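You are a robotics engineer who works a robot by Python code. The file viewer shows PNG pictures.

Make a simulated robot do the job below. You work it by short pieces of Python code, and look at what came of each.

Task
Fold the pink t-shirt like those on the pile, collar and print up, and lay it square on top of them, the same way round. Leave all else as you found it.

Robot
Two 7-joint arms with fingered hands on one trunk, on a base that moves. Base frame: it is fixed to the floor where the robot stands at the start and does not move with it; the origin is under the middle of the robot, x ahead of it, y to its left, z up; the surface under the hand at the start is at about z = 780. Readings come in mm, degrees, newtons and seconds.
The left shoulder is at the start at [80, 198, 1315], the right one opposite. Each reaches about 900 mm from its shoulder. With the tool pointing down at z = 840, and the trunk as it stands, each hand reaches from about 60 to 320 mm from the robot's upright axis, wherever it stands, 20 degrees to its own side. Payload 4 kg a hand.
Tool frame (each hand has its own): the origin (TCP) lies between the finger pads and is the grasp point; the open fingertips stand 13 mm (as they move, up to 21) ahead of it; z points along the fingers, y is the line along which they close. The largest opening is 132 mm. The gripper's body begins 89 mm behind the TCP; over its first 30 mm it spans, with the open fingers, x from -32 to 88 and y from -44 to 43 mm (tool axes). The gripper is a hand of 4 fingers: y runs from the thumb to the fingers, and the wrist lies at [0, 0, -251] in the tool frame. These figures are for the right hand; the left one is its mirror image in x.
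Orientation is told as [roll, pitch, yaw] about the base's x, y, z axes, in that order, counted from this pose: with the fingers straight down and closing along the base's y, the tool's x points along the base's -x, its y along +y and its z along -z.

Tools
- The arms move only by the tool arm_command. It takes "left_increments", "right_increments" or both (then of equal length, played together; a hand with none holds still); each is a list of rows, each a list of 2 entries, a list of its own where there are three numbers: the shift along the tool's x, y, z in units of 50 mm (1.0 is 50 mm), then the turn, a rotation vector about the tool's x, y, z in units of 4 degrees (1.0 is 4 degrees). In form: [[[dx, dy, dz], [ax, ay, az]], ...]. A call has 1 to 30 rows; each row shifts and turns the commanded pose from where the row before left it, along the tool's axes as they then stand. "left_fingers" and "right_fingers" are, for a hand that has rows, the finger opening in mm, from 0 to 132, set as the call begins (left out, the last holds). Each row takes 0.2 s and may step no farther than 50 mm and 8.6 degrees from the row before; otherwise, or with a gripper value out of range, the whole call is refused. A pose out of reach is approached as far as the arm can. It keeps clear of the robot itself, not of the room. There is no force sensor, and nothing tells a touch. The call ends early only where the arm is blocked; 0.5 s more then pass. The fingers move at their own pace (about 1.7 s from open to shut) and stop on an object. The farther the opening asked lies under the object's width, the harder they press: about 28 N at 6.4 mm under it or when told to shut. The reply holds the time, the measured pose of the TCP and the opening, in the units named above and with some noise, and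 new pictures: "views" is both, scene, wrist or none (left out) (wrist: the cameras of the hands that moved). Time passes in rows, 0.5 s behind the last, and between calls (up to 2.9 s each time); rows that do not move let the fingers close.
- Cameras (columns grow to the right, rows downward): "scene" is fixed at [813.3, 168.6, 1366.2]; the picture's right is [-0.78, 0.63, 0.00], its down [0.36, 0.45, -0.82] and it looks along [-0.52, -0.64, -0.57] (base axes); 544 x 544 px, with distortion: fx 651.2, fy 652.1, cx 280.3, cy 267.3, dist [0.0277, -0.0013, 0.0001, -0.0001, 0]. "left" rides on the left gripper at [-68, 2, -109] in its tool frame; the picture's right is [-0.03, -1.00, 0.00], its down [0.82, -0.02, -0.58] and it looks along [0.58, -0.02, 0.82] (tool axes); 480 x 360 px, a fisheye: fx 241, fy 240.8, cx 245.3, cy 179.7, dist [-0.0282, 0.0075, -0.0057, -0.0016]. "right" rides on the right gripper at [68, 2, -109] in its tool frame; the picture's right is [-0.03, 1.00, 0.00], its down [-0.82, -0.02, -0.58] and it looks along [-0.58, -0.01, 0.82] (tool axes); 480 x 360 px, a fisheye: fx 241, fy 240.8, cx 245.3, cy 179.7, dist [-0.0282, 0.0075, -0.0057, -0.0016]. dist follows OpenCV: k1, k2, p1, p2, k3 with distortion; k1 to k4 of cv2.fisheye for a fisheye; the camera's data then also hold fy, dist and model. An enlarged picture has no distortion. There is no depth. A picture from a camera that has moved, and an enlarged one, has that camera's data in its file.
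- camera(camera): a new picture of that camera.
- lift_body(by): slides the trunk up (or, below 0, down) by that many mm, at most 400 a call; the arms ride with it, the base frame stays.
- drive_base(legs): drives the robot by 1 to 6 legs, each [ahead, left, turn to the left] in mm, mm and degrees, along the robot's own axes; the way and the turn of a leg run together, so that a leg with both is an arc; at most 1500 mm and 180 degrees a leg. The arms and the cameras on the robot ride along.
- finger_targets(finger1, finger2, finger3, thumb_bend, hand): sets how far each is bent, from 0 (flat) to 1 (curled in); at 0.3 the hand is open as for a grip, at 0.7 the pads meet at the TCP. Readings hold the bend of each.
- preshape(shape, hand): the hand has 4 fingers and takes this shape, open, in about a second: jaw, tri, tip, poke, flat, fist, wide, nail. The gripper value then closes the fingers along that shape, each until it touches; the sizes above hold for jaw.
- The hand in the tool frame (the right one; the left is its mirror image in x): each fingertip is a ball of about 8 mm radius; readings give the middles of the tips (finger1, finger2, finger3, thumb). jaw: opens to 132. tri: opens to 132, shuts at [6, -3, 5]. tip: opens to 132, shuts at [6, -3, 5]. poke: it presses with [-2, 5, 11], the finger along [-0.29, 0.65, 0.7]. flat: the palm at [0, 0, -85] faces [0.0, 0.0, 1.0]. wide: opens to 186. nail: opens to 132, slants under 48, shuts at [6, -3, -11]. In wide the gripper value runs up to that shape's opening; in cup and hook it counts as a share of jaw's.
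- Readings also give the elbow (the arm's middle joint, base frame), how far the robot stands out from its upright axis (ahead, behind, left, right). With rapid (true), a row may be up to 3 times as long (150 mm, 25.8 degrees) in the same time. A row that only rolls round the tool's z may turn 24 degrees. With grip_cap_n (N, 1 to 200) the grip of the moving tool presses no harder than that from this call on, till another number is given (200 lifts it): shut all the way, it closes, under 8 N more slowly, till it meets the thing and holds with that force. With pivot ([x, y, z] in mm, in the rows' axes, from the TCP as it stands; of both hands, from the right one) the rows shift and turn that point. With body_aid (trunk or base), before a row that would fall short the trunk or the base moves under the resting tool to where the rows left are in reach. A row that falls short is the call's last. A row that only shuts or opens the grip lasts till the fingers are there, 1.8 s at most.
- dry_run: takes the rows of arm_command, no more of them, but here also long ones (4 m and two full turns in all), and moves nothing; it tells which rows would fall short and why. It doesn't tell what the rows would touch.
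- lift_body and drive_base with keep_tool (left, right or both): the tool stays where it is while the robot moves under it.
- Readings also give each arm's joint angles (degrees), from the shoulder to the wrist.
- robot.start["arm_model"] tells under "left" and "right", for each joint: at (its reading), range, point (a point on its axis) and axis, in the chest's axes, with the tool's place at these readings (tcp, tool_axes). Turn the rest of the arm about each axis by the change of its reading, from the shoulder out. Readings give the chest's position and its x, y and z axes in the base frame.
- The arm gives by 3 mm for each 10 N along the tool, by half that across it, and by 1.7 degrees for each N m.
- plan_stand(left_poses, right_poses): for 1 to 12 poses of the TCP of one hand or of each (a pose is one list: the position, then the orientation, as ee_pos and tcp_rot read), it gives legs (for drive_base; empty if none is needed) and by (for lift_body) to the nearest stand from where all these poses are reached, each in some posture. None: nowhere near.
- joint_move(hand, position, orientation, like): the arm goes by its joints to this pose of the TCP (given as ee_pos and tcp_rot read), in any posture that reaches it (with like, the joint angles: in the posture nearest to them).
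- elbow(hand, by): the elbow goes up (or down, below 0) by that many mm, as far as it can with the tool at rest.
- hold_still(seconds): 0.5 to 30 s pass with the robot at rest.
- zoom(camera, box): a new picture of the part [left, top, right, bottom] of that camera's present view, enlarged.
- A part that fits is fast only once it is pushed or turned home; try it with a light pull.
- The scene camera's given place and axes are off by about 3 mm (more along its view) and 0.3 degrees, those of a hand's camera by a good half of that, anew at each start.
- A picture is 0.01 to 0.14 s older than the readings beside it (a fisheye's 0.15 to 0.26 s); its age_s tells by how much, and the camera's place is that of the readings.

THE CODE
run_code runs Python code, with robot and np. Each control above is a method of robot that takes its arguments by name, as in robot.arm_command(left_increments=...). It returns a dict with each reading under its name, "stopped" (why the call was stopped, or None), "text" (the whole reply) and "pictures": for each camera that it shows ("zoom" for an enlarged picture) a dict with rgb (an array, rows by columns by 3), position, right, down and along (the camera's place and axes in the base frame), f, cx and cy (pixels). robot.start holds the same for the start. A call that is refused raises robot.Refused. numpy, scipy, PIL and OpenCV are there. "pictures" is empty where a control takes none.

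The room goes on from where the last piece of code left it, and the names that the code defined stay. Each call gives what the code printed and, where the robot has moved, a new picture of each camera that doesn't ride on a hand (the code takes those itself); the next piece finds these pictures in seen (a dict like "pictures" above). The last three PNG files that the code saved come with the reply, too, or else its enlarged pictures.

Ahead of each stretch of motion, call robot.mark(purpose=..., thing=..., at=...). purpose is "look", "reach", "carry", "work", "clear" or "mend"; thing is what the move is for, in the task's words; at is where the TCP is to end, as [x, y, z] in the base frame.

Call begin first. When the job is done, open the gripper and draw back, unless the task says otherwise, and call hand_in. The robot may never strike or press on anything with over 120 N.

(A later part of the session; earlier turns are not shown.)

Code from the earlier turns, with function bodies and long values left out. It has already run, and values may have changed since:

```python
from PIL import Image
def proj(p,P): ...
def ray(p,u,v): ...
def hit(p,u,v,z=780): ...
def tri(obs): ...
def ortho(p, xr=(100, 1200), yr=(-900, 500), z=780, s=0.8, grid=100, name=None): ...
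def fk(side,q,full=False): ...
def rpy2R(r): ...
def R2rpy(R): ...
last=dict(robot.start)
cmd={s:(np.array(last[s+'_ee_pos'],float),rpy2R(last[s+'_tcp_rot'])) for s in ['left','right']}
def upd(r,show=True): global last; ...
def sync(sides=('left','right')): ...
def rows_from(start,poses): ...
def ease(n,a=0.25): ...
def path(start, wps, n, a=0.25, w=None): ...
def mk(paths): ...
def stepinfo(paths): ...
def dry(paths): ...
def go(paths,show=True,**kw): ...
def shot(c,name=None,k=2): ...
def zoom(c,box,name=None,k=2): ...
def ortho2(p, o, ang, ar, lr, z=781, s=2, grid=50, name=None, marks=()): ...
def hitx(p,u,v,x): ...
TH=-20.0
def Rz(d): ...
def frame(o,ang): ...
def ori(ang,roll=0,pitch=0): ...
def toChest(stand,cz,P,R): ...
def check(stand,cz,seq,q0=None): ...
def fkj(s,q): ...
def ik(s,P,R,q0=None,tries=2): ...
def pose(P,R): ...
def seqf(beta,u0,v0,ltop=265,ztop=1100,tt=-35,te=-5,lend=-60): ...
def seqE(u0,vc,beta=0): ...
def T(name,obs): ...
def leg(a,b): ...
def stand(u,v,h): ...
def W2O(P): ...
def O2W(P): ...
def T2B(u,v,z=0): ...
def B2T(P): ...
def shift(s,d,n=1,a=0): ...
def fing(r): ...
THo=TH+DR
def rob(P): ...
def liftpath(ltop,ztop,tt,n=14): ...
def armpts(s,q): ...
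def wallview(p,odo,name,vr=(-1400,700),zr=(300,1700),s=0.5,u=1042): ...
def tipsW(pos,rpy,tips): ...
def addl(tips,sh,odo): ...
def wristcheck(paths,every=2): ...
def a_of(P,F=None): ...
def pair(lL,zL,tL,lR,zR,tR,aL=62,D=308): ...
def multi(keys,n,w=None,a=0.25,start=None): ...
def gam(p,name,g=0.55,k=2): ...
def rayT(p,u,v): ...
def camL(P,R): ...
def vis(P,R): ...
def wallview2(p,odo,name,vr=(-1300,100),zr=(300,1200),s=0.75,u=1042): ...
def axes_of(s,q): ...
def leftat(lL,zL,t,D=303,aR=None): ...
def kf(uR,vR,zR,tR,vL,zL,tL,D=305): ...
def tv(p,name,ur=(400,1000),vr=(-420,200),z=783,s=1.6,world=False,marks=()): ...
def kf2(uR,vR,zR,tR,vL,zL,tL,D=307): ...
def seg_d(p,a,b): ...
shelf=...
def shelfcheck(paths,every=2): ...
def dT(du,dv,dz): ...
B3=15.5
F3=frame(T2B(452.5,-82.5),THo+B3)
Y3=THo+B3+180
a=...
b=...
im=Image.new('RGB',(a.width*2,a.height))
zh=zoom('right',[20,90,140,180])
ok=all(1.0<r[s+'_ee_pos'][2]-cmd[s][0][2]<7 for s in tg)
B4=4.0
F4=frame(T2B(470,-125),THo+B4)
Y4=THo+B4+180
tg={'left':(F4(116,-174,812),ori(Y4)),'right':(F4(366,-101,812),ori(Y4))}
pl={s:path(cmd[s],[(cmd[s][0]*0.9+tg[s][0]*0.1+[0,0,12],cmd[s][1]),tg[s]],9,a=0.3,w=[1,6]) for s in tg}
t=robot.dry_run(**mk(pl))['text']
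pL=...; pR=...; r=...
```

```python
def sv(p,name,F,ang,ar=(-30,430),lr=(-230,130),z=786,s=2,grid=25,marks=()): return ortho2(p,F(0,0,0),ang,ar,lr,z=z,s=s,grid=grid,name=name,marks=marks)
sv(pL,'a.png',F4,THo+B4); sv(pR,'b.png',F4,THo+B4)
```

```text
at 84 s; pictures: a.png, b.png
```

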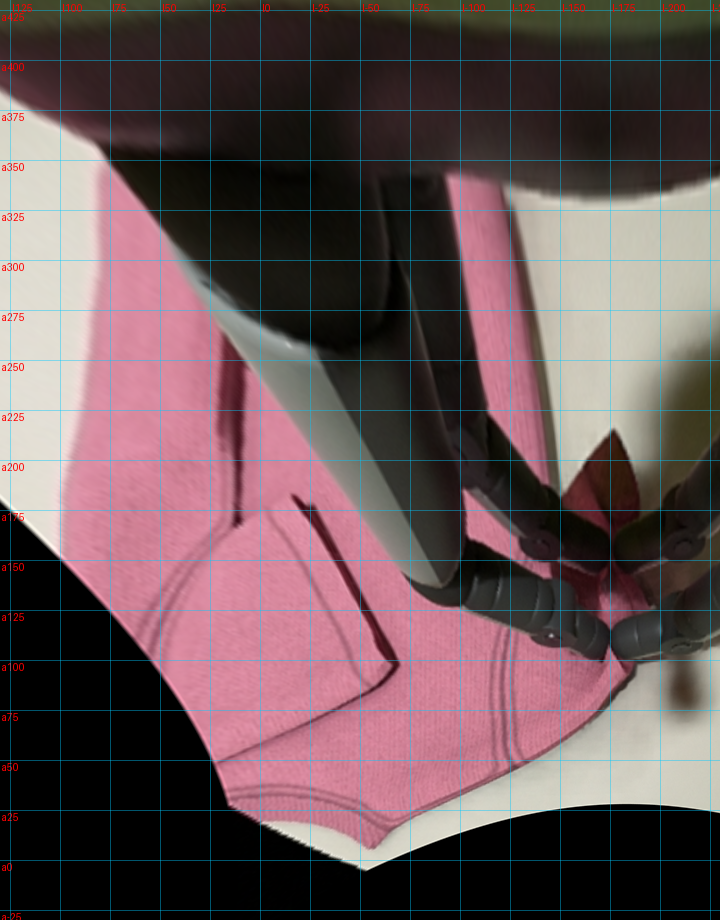

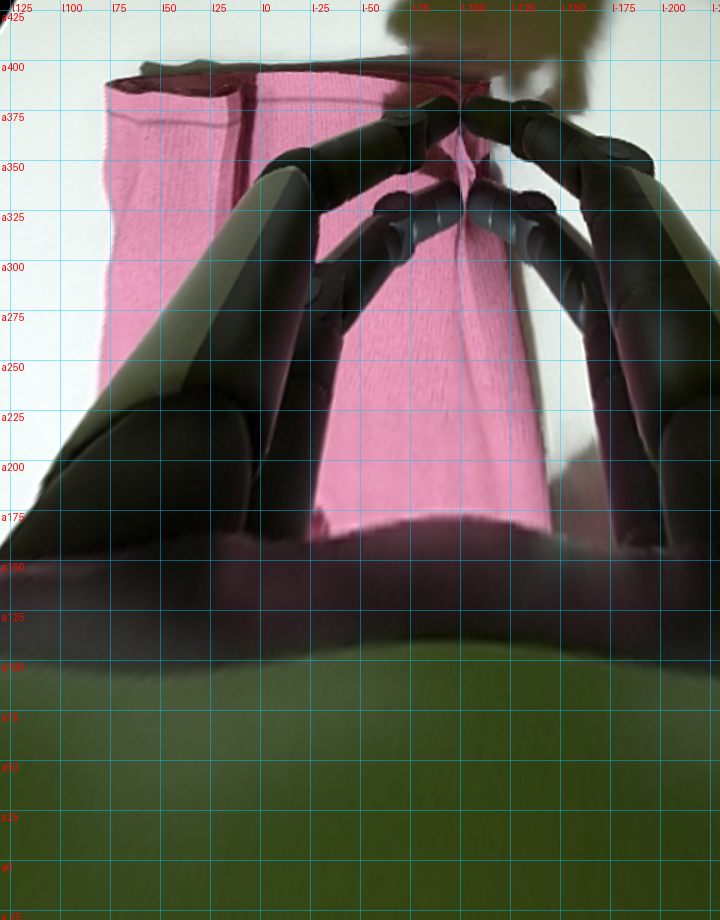

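```python
def arc(s,a,l0,z0,l1,z1,ztop,lean,n=12):
    out=[]
    for k in ease(n,0.25):
        th=np.pi*k; l=(l0+l1)/2-(l1-l0)/2*np.cos(th); zb=z0+(z1-z0)*k
        out.append((F4(a,l,zb+(ztop-(z0+z1)/2)*np.sin(th)),ori(Y4,lean*min(1,k*1.15))))
    return out
print(ori(Y4,20)[:,2]@dT(0,1,0))
for lean in [30,25,20,15]:
    pl={'left':arc('left',116,-174,812,-16,811,868,lean),'right':arc('right',366,-101,812,-41,807,832,lean)}
    t=robot.dry_run(**mk(pl))['text']; print(lean,t.split('left fingertips')[0])
print([round(np.linalg.norm(a[0]-b[0])) for a,b in zip(pl['left'],pl['right'])])
```

```text
-0.3411869994463996
30 left hand would fall short: row 10, 11 (row 10: the arm is stretched; short by 10.0 mm and 1.0 degrees; the last pose is in reach with the trunk moved by -100.0 mm; with body_aid the robot looks for a place from which the rows are in reach)

25 every row is in reach

20 every row is in reach

15 every row is in reach

[260, 260, 259, 257, 255, 254, 253, 252, 252, 251, 251, 251]
at 84 s; pictures: scene
```

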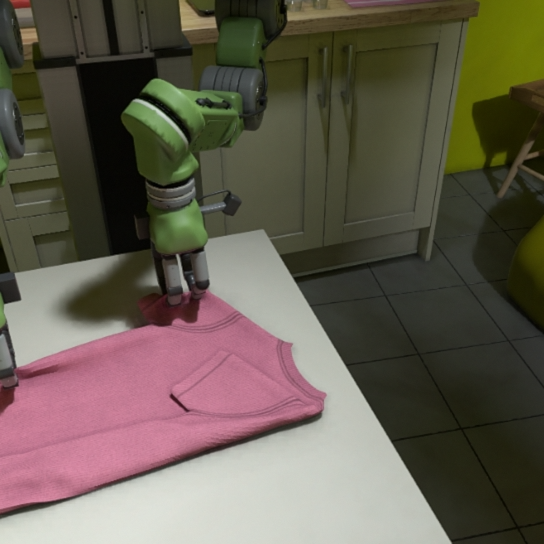

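```python
def arc(a0,a1,l0,z0,l1,z1,ztop,lean,n=12):
    out=[]
    for k in ease(n,0.25):
        th=np.pi*k; c=(1-np.cos(th))/2; zb=z0+(z1-z0)*k
        out.append((F4(a0+(a1-a0)*c,l0+(l1-l0)*c,zb+(ztop-(z0+z1)/2)*np.sin(th)),ori(Y4,lean*min(1,k*1.1))))
    return out
pl={'left':arc(116,111,-174,812,-17,810,868,23),'right':arc(366,363,-101,812,-41,806,832,30)}
t=robot.dry_run(**mk(pl))['text']; print(t.split('left fingertips')[0]); shelfcheck({'right':pl['right']},4)
if 'every row' in t:
    robot.mark(purpose='work',thing='the pink t-shirt: fold the second side in',at=[float(x) for x in pl['left'][-1][0]])
    r=go(pl); fing(r)
    pL=shot('left','l.png'); pR=shot('right','r.png'); pS=shot('scene','s.png')
```

```text
every row is in reach

right
   4: j2=4 d=[139 144 205 209 210 210]
   8: j2=37 d=[139 133 157 189 192 192]
   12: j2=70 d=[139  76  77 155 211 215]
t 87.2 stopped None
  left [502.8, -332.6, 811.6] [22.7, -0.2, 162.9] w 13.1 q [-15.0, 48.9, 20.0, 16.3, 137.3, 135.2, -29.4]
  right [738.5, -426.5, 805.7] [29.7, 0.1, 163.2] w 13.4 q [0.8, 62.2, 2.3, 13.3, 125.0, 136.7, -58.1]
  base [316.5, -867.3, 67.5] chest [321.2, -862.0, 1244.0]
left dz 1.6 [0.72, 0.71, 0.71, 0.67] [[-18.8, 6.9, -0.5], [17.6, 7.7, 1.5], [18.0, -7.2, 1.1], [-18.4, -7.4, 1.1]]
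right dz -0.3 [0.72, 0.71, 0.71, 0.66] [[17.9, 6.4, 1.4], [-17.9, 7.3, 1.1], [-18.6, -7.0, 1.4], [18.1, -8.6, 1.6]]
at 89 s; pictures: scene, l.png, r.png, s.png
```

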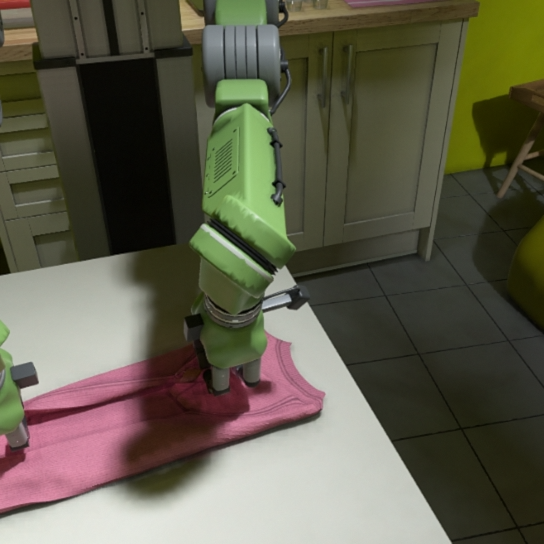

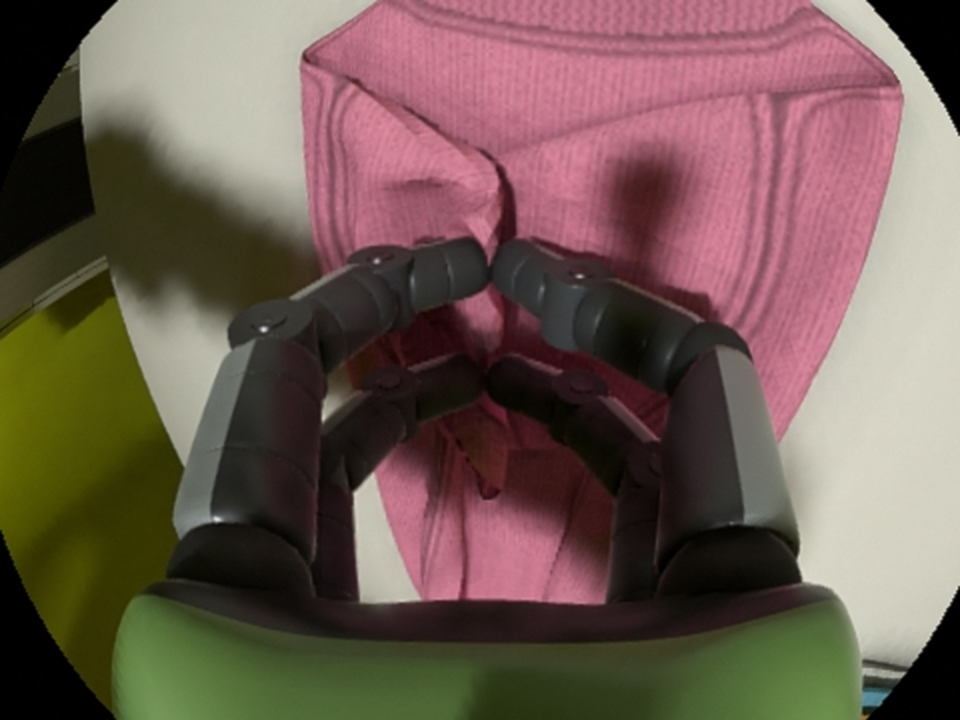

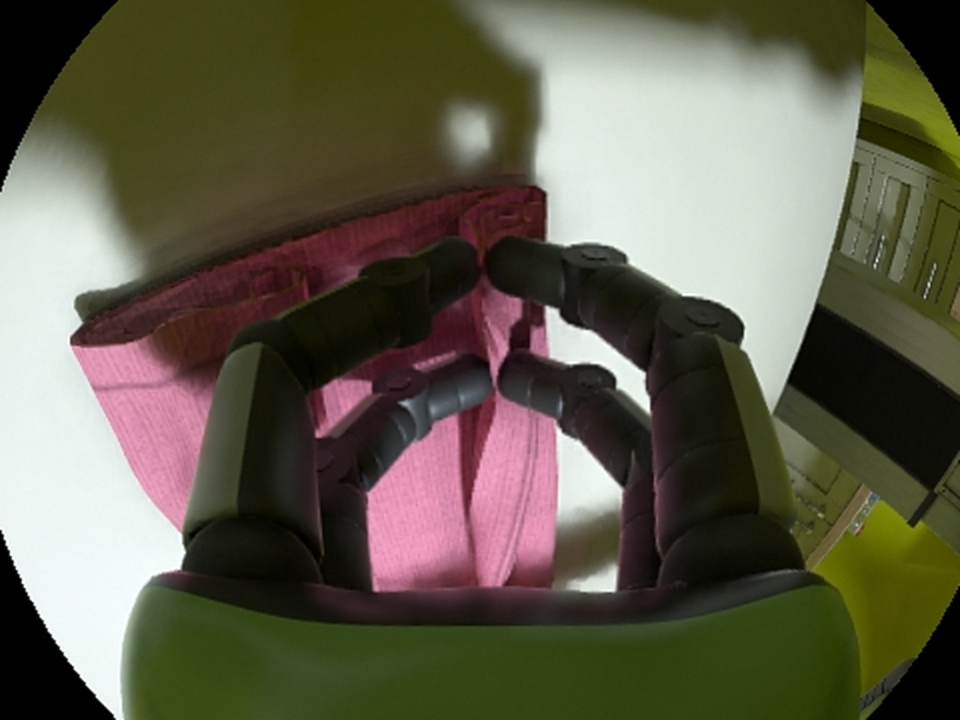

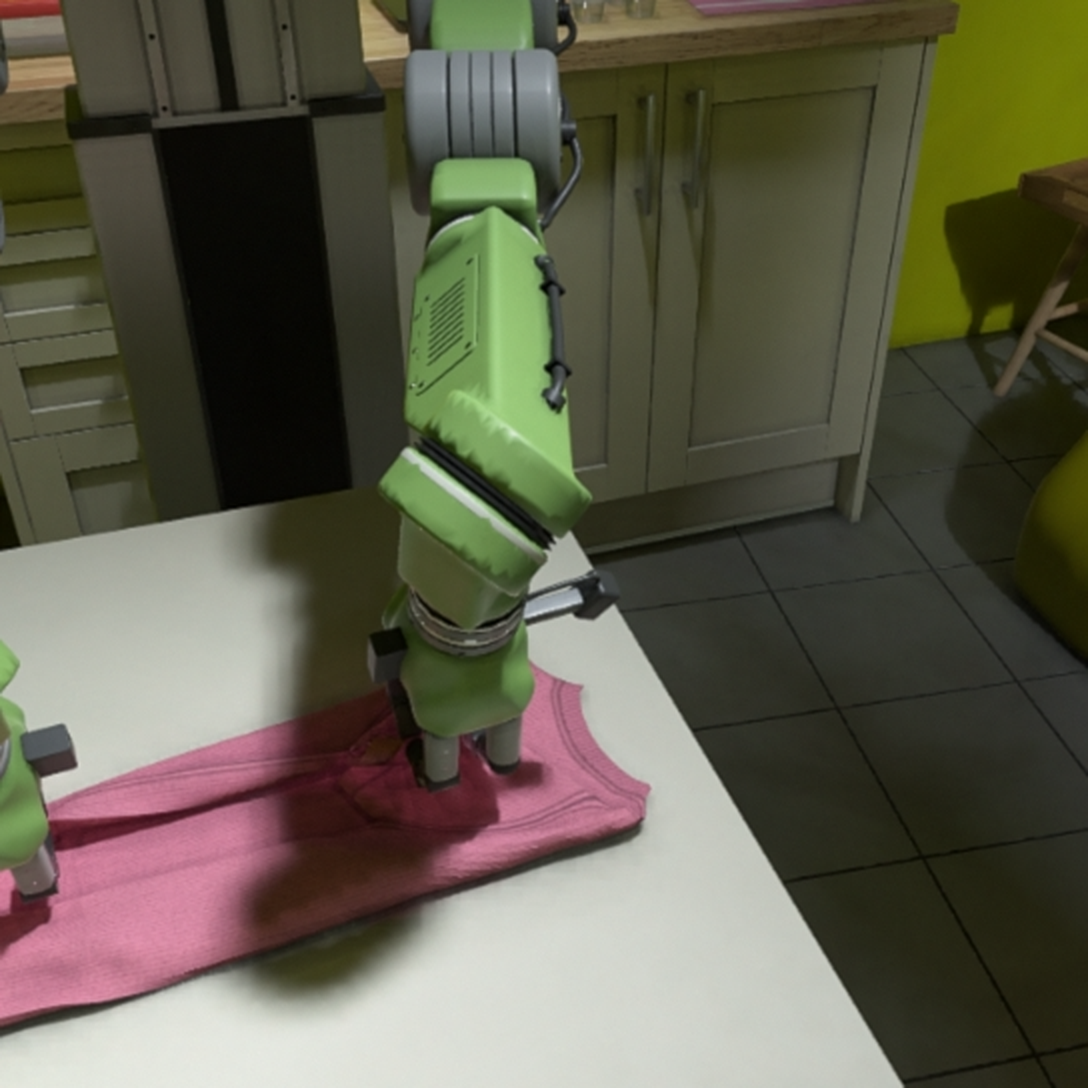

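```python
W=armpts('right',last['right_joint angles']); print(np.round(W)); print([round(min(seg_d(p_,W[k],W[k+1]) for p_ in shelf)) for k in range(6)])
sv(pL,'a.png',F4,THo+B4,lr=(-160,130),z=787); sv(pR,'b.png',F4,THo+B4,lr=(-160,130),z=787)
zr=zoom('right',[200,70,310,180]); gam(zr,'c.png',0.6)
```

```text
[[ 801. -622. 1344.]
 [ 801. -622. 1244.]
 [ 807. -474. 1165.]
 [ 813. -307. 1125.]
 [ 817. -219. 1069.]
 [ 825.  -17. 1025.]
 [ 827.  -51.  964.]
 [ 834. -141.  806.]]
[132, 96, 102, 161, 215, 217]
at 91 s; pictures: a.png, b.png, c.png
```

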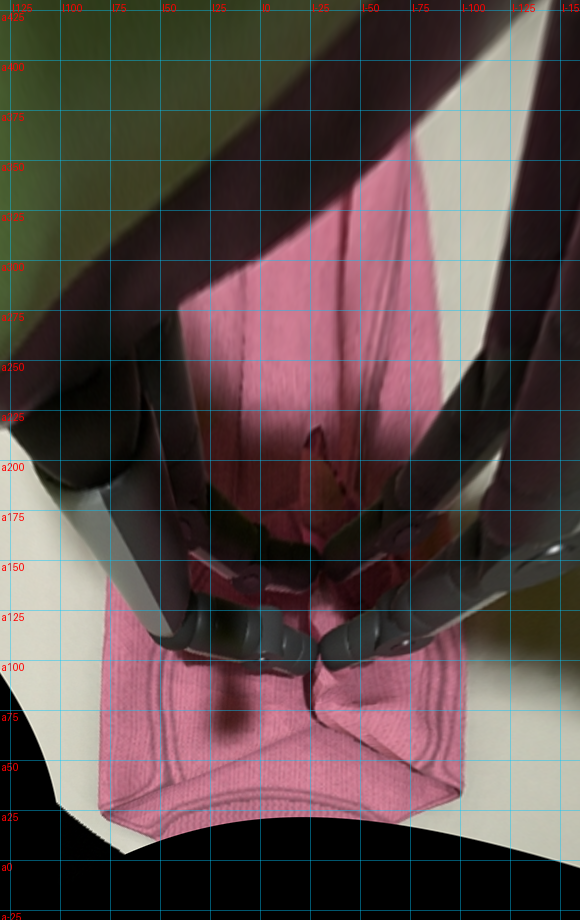

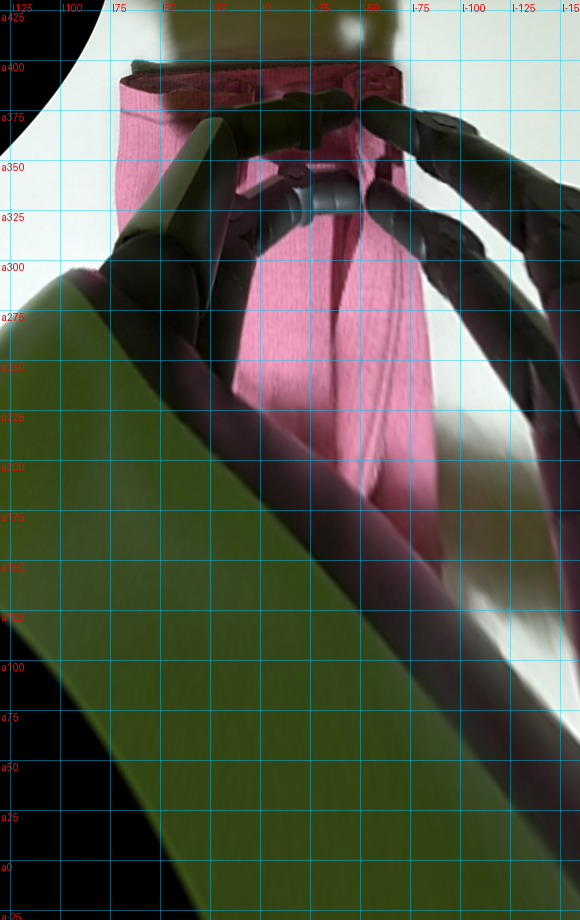

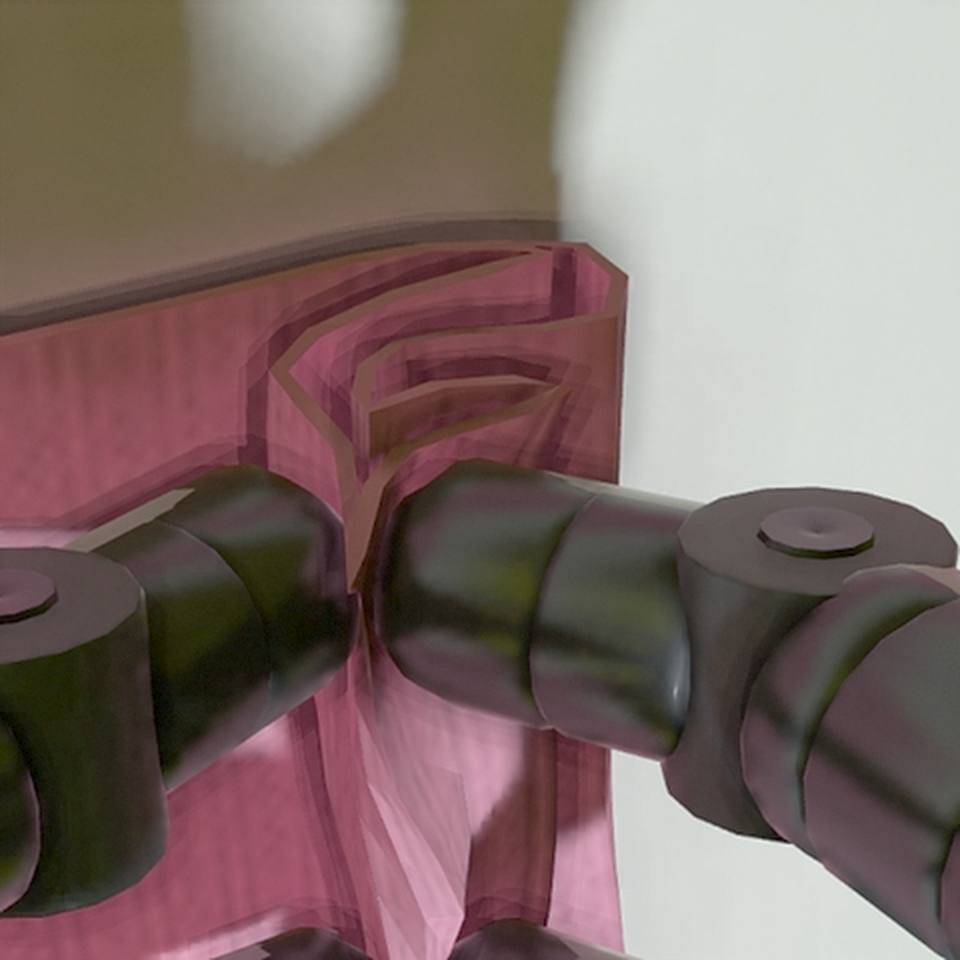

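```python
pl={'left':[(F4(111,-11,810),ori(Y4,22)),(F4(111,-5,809.5),ori(Y4,21))]}
robot.mark(purpose='work',thing='the pink t-shirt: fold the second side in',at=[float(x) for x in pl['left'][-1][0]])
r=go(pl,show=False)
relR=[(-38,806.5,29),(-29,808,25),(-19,813,20),(-12,823,14),(-10,845,7),(-14,870,2),(-18,885,0)]
relL=[(-2,810,20),(7,811,17),(18,815,13),(28,825,9),(33,845,4),(30,870,1),(25,885,0)]
pl={'left':[(F4(111,l,z),ori(Y4,t)) for l,z,t in relL],'right':[(F4(363,l,z),ori(Y4,t)) for l,z,t in relR]}
t=robot.dry_run(**mk(pl))['text']; print(t.split('left fingertips')[0]); shelfcheck({'right':pl['right']},1)
```

```text
every row is in reach

right
   1: j2=70 d=[139  78  79 156 211 214]
   2: j2=61 d=[139 101 105 187 207 207]
   3: j2=53 d=[139 117 129 213 196 196]
   4: j2=44 d=[139 128 151 227 183 183]
   5: j2=35 d=[139 137 174 233 168 168]
   6: j2=28 d=[139 142 189 234 160 160]
   7: j2=23 d=[139 144 196 228 149 149]
at 93 s; pictures: scene
```

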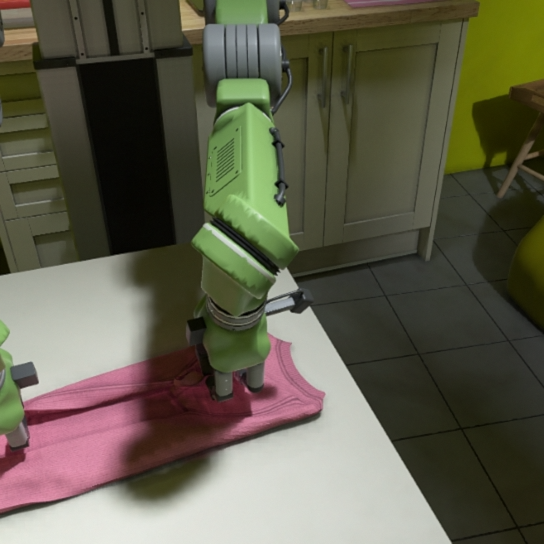

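```python
relR[0]=(-38,806.5,28); relR[1]=(-29,808,24)
pl={'left':[(F4(111,l,z),ori(Y4,t)) for l,z,t in relL],'right':[(F4(363,l,z),ori(Y4,t)) for l,z,t in relR]}
robot.mark(purpose='clear',thing='the pink t-shirt',at=[float(x) for x in pl['right'][-1][0]])
r=go(pl,left_fingers=26,right_fingers=22); fing(r)
pL=shot('left','l.png'); pR=shot('right','r.png'); pS=shot('scene','s.png')
```

```text
t 94.8 stopped None
  left [513.8, -291.7, 885.0] [-0.1, 0.1, 163.0] w 25.7 q [-16.8, 26.8, 42.8, 39.4, 126.1, 139.9, -31.6]
  right [743.8, -407.0, 885.4] [0.0, -0.1, 163.1] w 22.8 q [2.2, 11.6, 61.1, 37.4, 124.4, 142.1, -63.3]
  base [316.5, -867.3, 67.5] chest [320.8, -863.3, 1247.9]
left dz 0.0 [0.62, 0.62, 0.62, 0.62] [[-17.7, 21.7, 6.1], [17.5, 20.9, 5.4], [18.1, -20.4, 4.9], [-18.2, -20.5, 5.6]]
right dz 0.4 [0.63, 0.63, 0.63, 0.63] [[18.3, 19.0, 6.1], [-17.3, 19.2, 5.9], [-18.4, -18.8, 4.4], [18.2, -18.7, 5.0]]
at 95 s; pictures: scene, l.png, r.png, s.png
```

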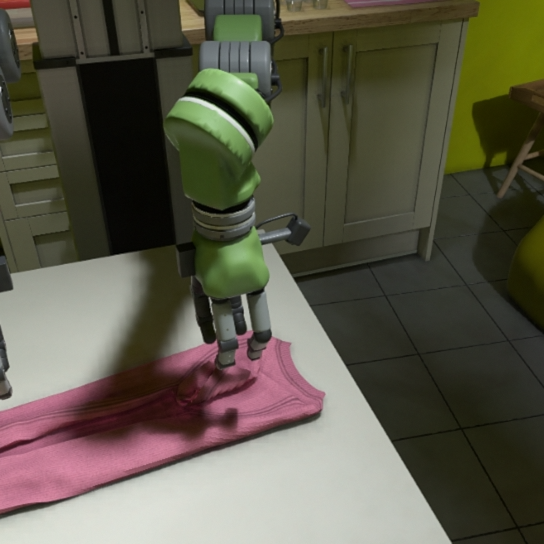

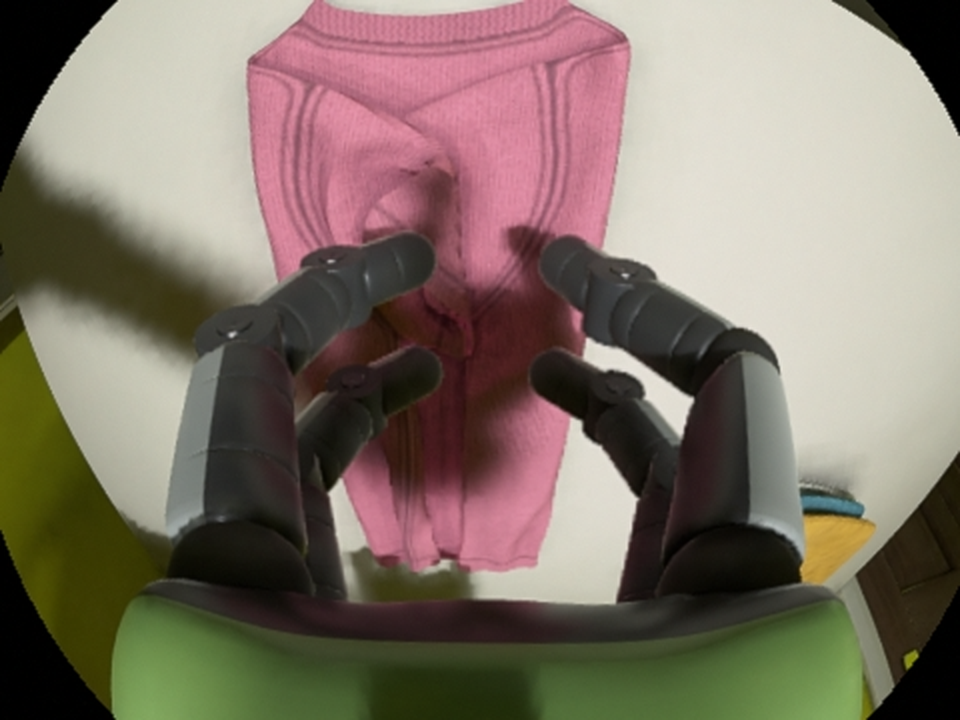

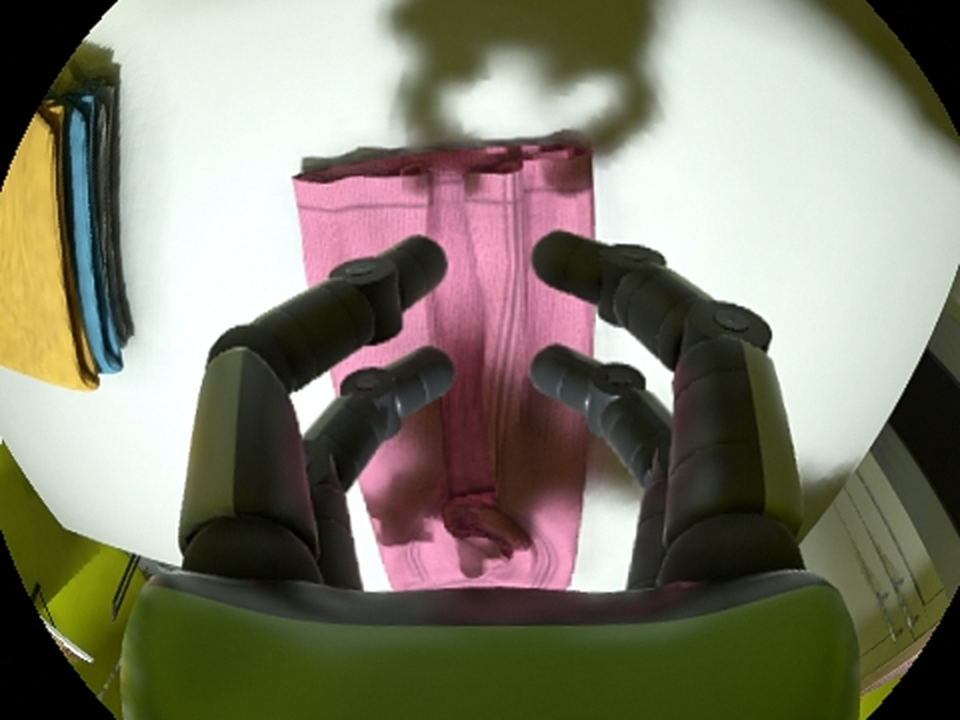

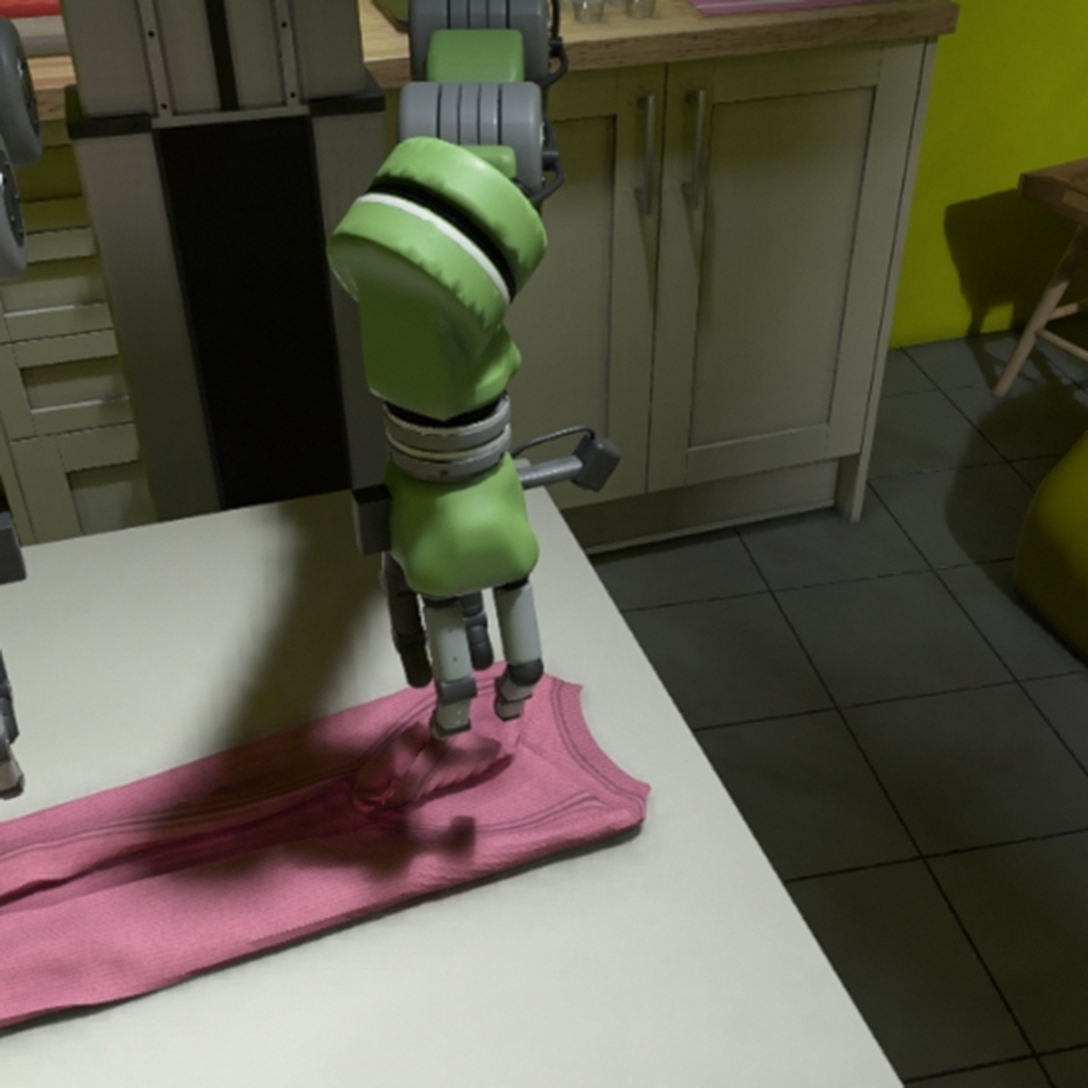

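```python
a=sv(pL,None,F4,THo+B4,lr=(-130,120),z=788); b=sv(pR,None,F4,THo+B4,lr=(-130,120),z=788)
im=Image.new('RGB',(a.width*2,a.height)); im.paste(a,(0,0)); im.paste(b,(a.width,0)); im.save('a.png')
zsl=zoom('scene',[150,320,300,440]); gam(zsl,'b.png',0.65)
zr=zoom('right',[140,40,310,150]); gam(zr,'c.png',0.7)
```

```text
at 95 s; pictures: a.png, b.png, c.png
```

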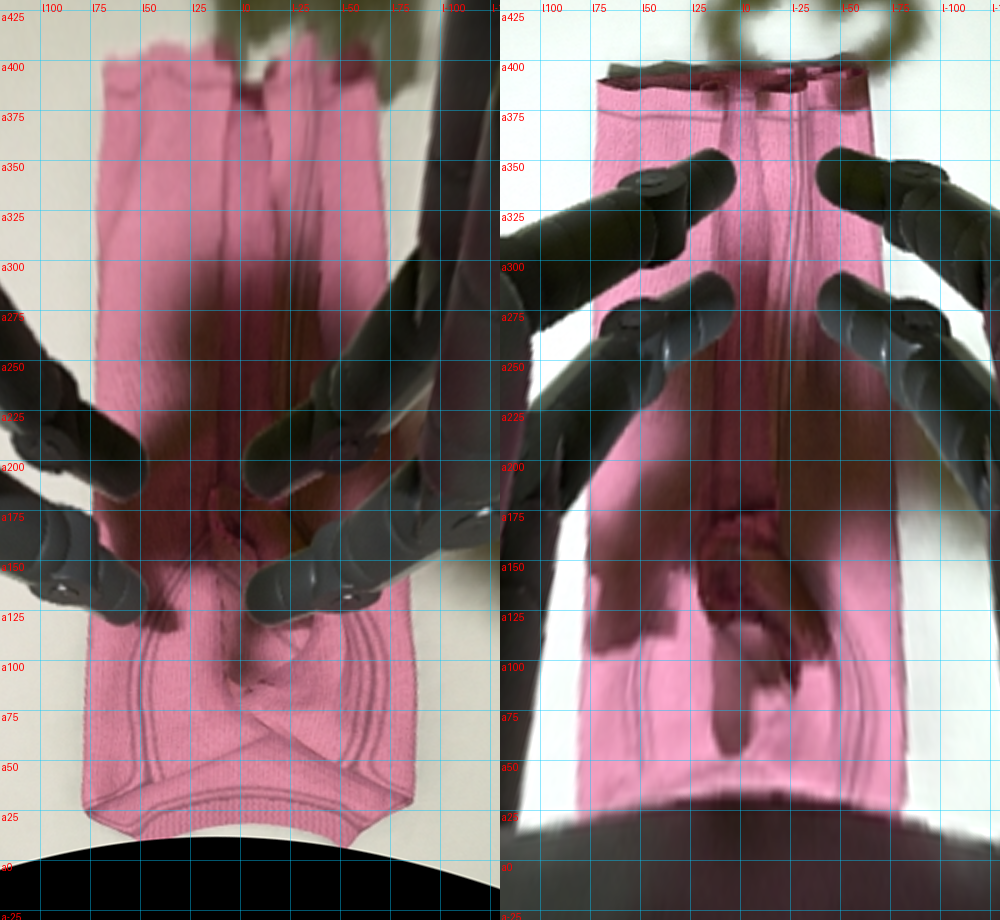

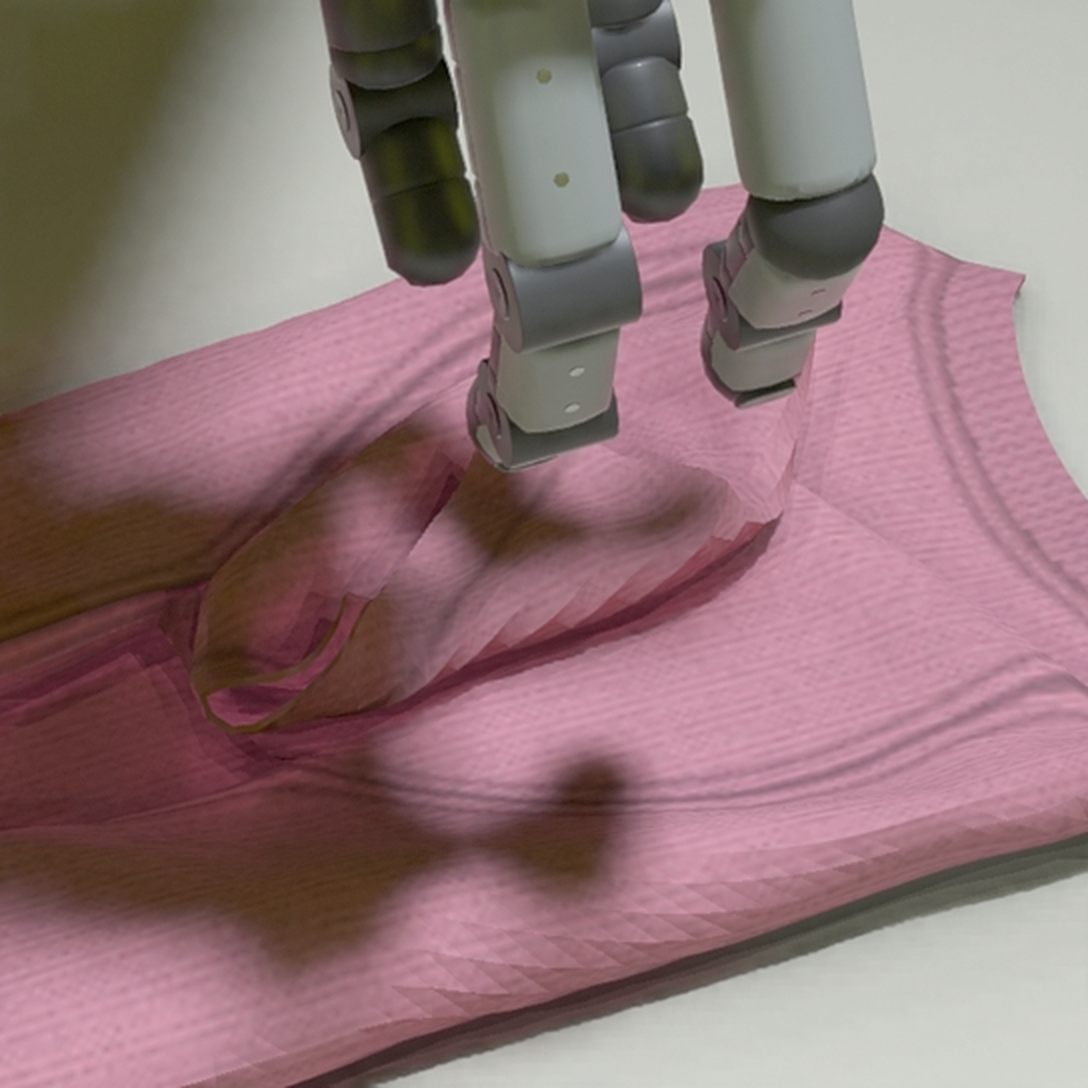

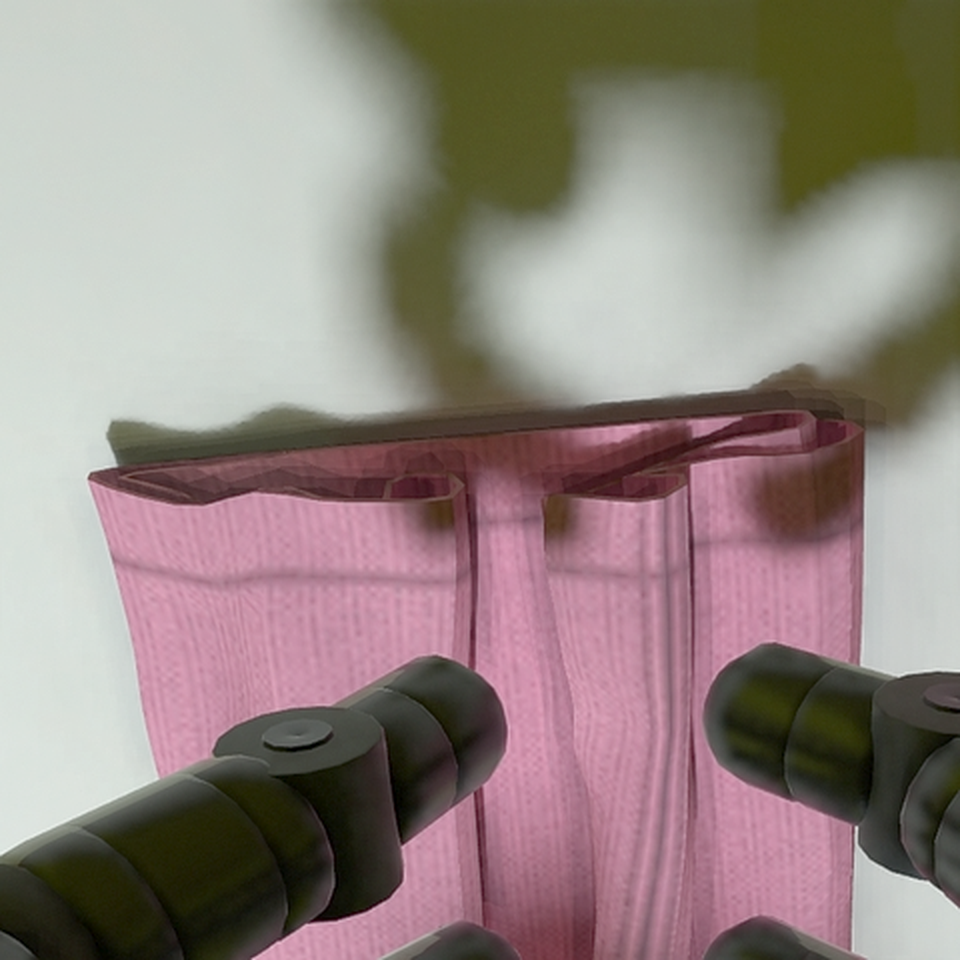

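```python
zl=zoom('left',[150,50,290,190]); gam(zl,'a.png',0.6)
zr=zoom('right',[200,230,280,300]); gam(zr,'b.png',0.55)
```

```text
at 95 s; pictures: a.png, b.png
```

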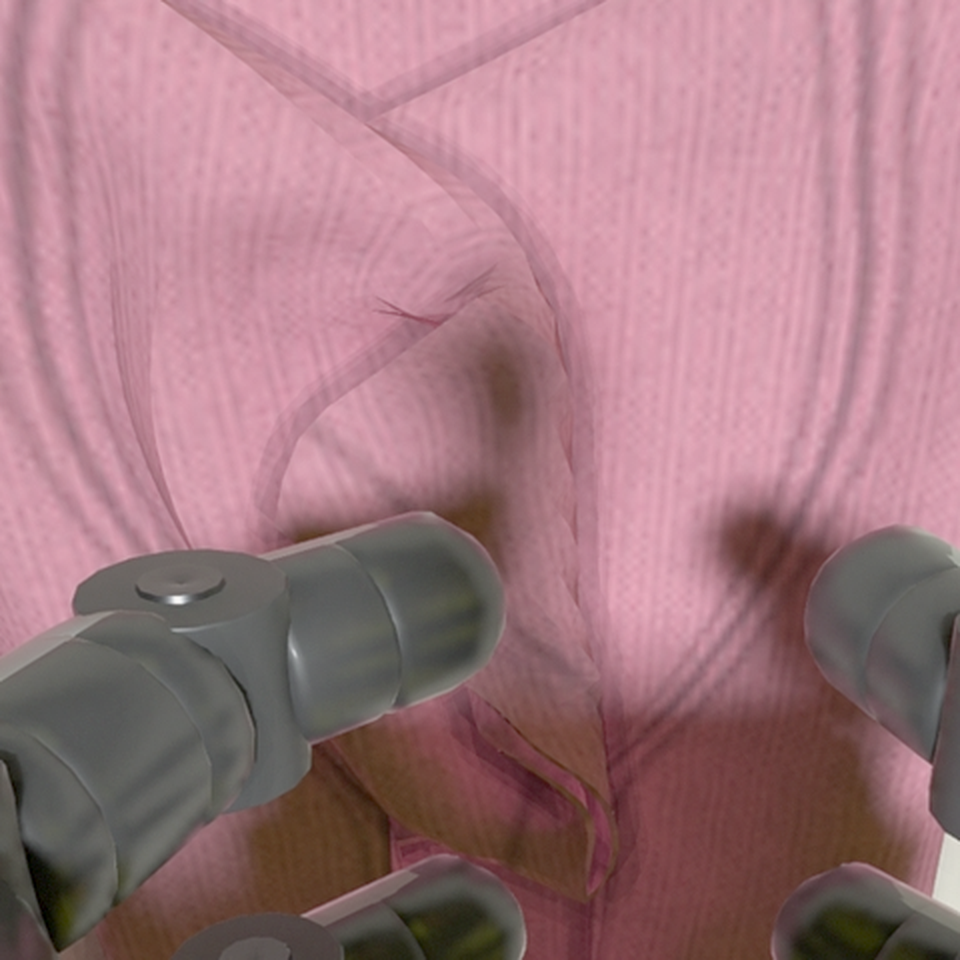

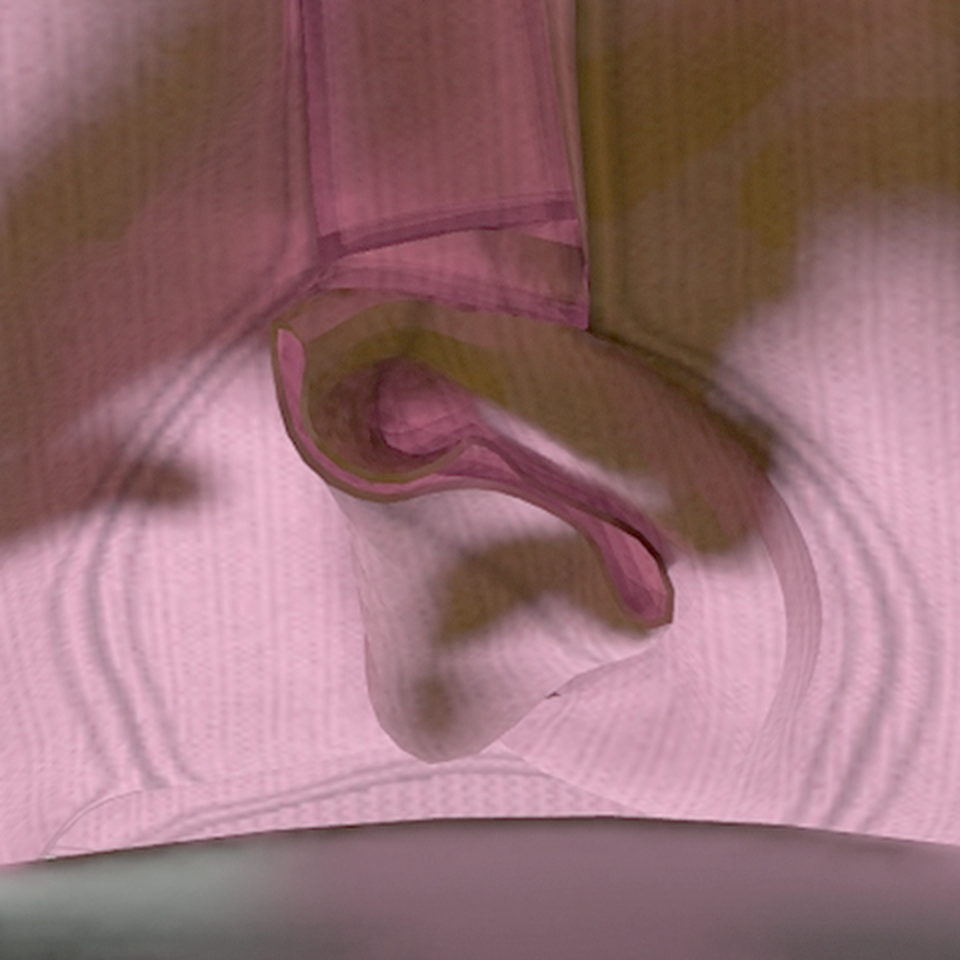

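```python
def Tq(name,obs,F):
    X,res=tri([(p,u/2,v/2) for p,u,v in obs]); print(name,np.round(a_of(X,F),1),res); return X
Tq('cuff lower corner',[(zl,588,900),(zr,280,325)],F4)
Tq('cuff mid top',[(zl,470,690),(zr,470,487)],F4)
Tq('cuff tip',[(zl,280,520),(zr,672,615)],F4)
Tq('pucker',[(zl,425,320),(zr,553,694)],F4)
Tq('armpit2',[(zl,392,830),(zr,590,330)],F4)
Tq('sleeve cross',[(zl,368,122),(zr,497,745)],F4)
```

```text
cuff lower corner [176.8  14.1 805.9] [array([5. , 0.6]), array([7.3, 0.3])]
cuff mid top [139.6  -5.3 802.7] [array([1.4, 0.1]), array([1.7, 0.3])]
cuff tip [112.8 -30.6 804.2] [array([1.2, 0. ]), array([1.3, 0.5])]
pucker [ 86.4 -11.7 799.1] [array([-9.2, -0.9]), array([-8.6, -1.3])]
armpit2 [167.2 -20.4 800. ] [array([ 0.2, -0. ]), array([0.3, 0.2])]
sleeve cross [ 64.3 -10.3 795.8] [array([19.7,  3. ]), array([16.6,  3.9])]
at 95 s; pictures: none, as the robot has not moved
```

```python
def stand(u,v,h): return np.r_[T2B(u,v)[:2],h+THo]
cur=np.array(last['robot x, y, heading'])
w1=stand(250,-800,80); w2=stand(245,0,-12)
legs=[leg(cur,w1),leg(w1,w2)]; print(np.round(legs))
# where the hands sweep
for a,b in [(cur,w1),(w1,w2)]:
    lg=leg(a,b)
    for k in [0.25,0.5,0.75,1]:
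        th=lg[2]*k; h=np.radians(th)/2; s_=np.sin(h)/h if abs(h)>1e-6 else 1
        p=np.r_[a[:2],0]+Rz(a[2]+th/2)@np.array([lg[0],lg[1],0])*k*s_
        print(np.round(B2T(p)[:2]),round(a[2]+th-THo),[np.round(B2T(p+Rz(a[2]+th)@rob(cmd[s][0]))) for s in cmd])
robot.mark(purpose='reach',thing="the pink t-shirt's hem",at=[float(x) for x in F4(372,0,885)])
r=upd(robot.drive_base(legs=legs)); sync()
print(B2T(np.r_[last['robot x, y, heading'][:2],0]),last['robot x, y, heading'][2]-THo)
pL=shot('left','l.png'); pR=shot('right','r.png'); pS=shot('scene')
```

```text
[[-132.  339.   -9.]
 [ 495.  743.  -92.]]
[ 514. -731.] 86 [array([ 516., -121.,  885.]), array([ 769., -156.,  885.])]
[ 427. -758.] 84 [array([ 451., -148.,  885.]), array([ 703., -192.,  885.])]
[ 339. -780.] 82 [array([ 386., -172.,  885.]), array([ 636., -226.,  885.])]
[ 250. -800.] 80 [array([ 319., -194.,  885.]), array([ 567., -257.,  885.])]
[ 123. -618.] 57 [array([424., -87., 885.]), array([ 627., -242.,  885.])]
[  78. -401.] 34 [array([562., -30., 885.]), array([ 689., -252.,  885.])]
[ 121. -184.] 11 [array([711., -31., 885.]), array([ 741., -285.,  885.])]
[245.   0.] -12 [array([848., -90., 885.]), array([ 777., -336.,  885.])]
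t 101.8 stopped None
  left [772.5, -325.1, 886.3] [-0.1, 0.0, 65.4] w 25.7 q [-16.8, 27.1, 42.5, 39.3, 126.3, 139.7, -31.5]
  right [626.7, -537.0, 886.0] [0.0, 0.0, 65.5] w 22.8 q [2.2, 11.6, 61.1, 37.4, 124.4, 142.1, -63.3]
  base [227.5, -53.2, -29.9] chest [229.5, -57.3, 1248.9]
[225.14496712  25.68394561   0.        ] -8.849999999999998
at 102 s; pictures: scene, l.png, r.png
```

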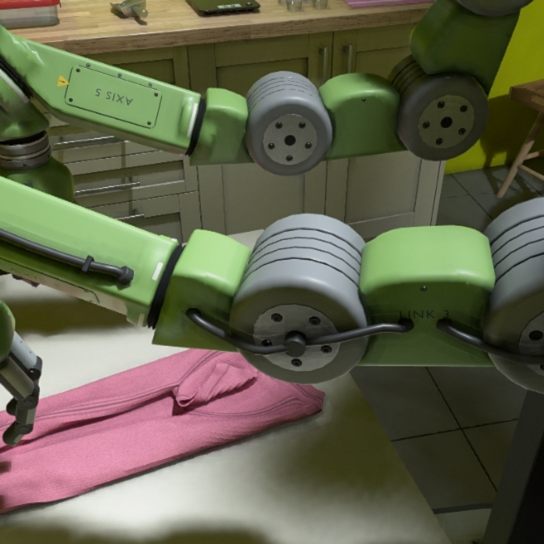

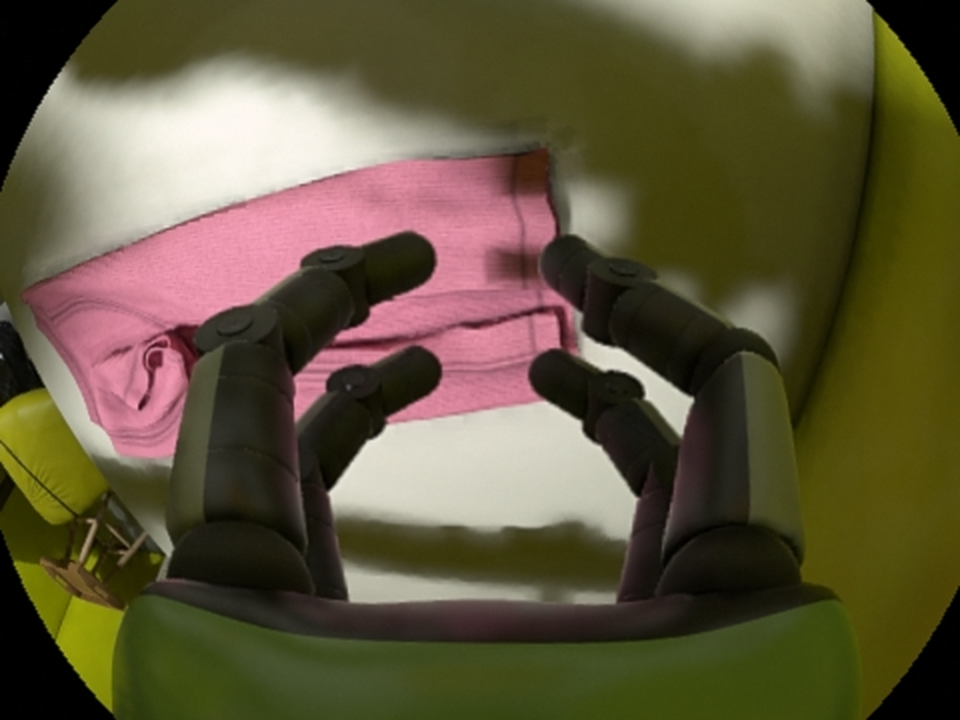

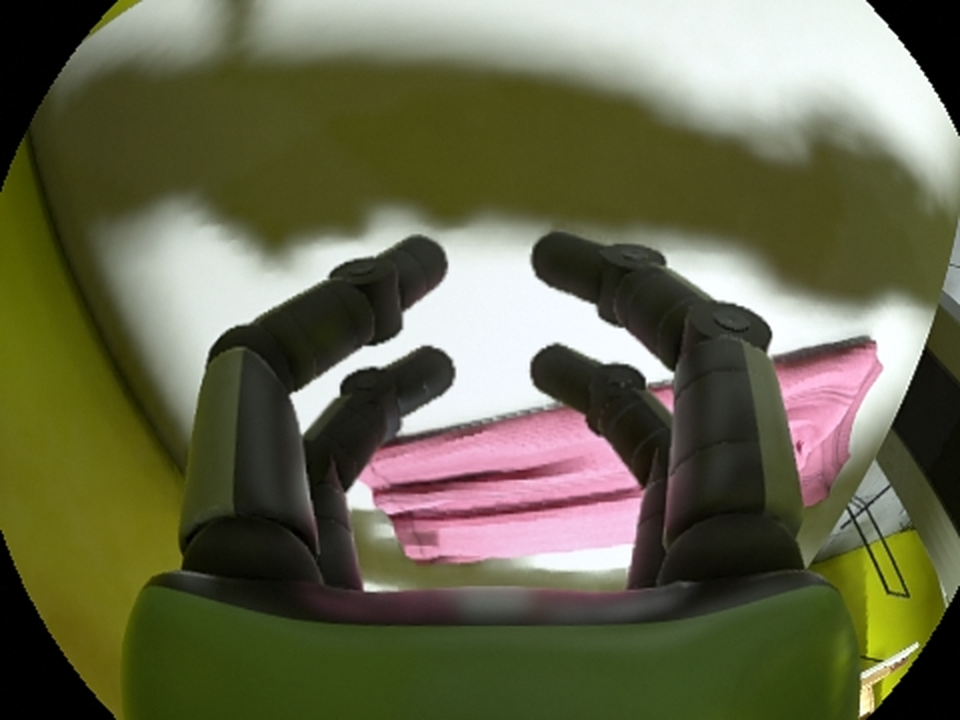

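```python
pL=shot('left','a.png'); pR=shot('right','b.png'); pS=shot('scene','c.png')
```

```text
at 102 s; pictures: a.png, b.png, c.png
```

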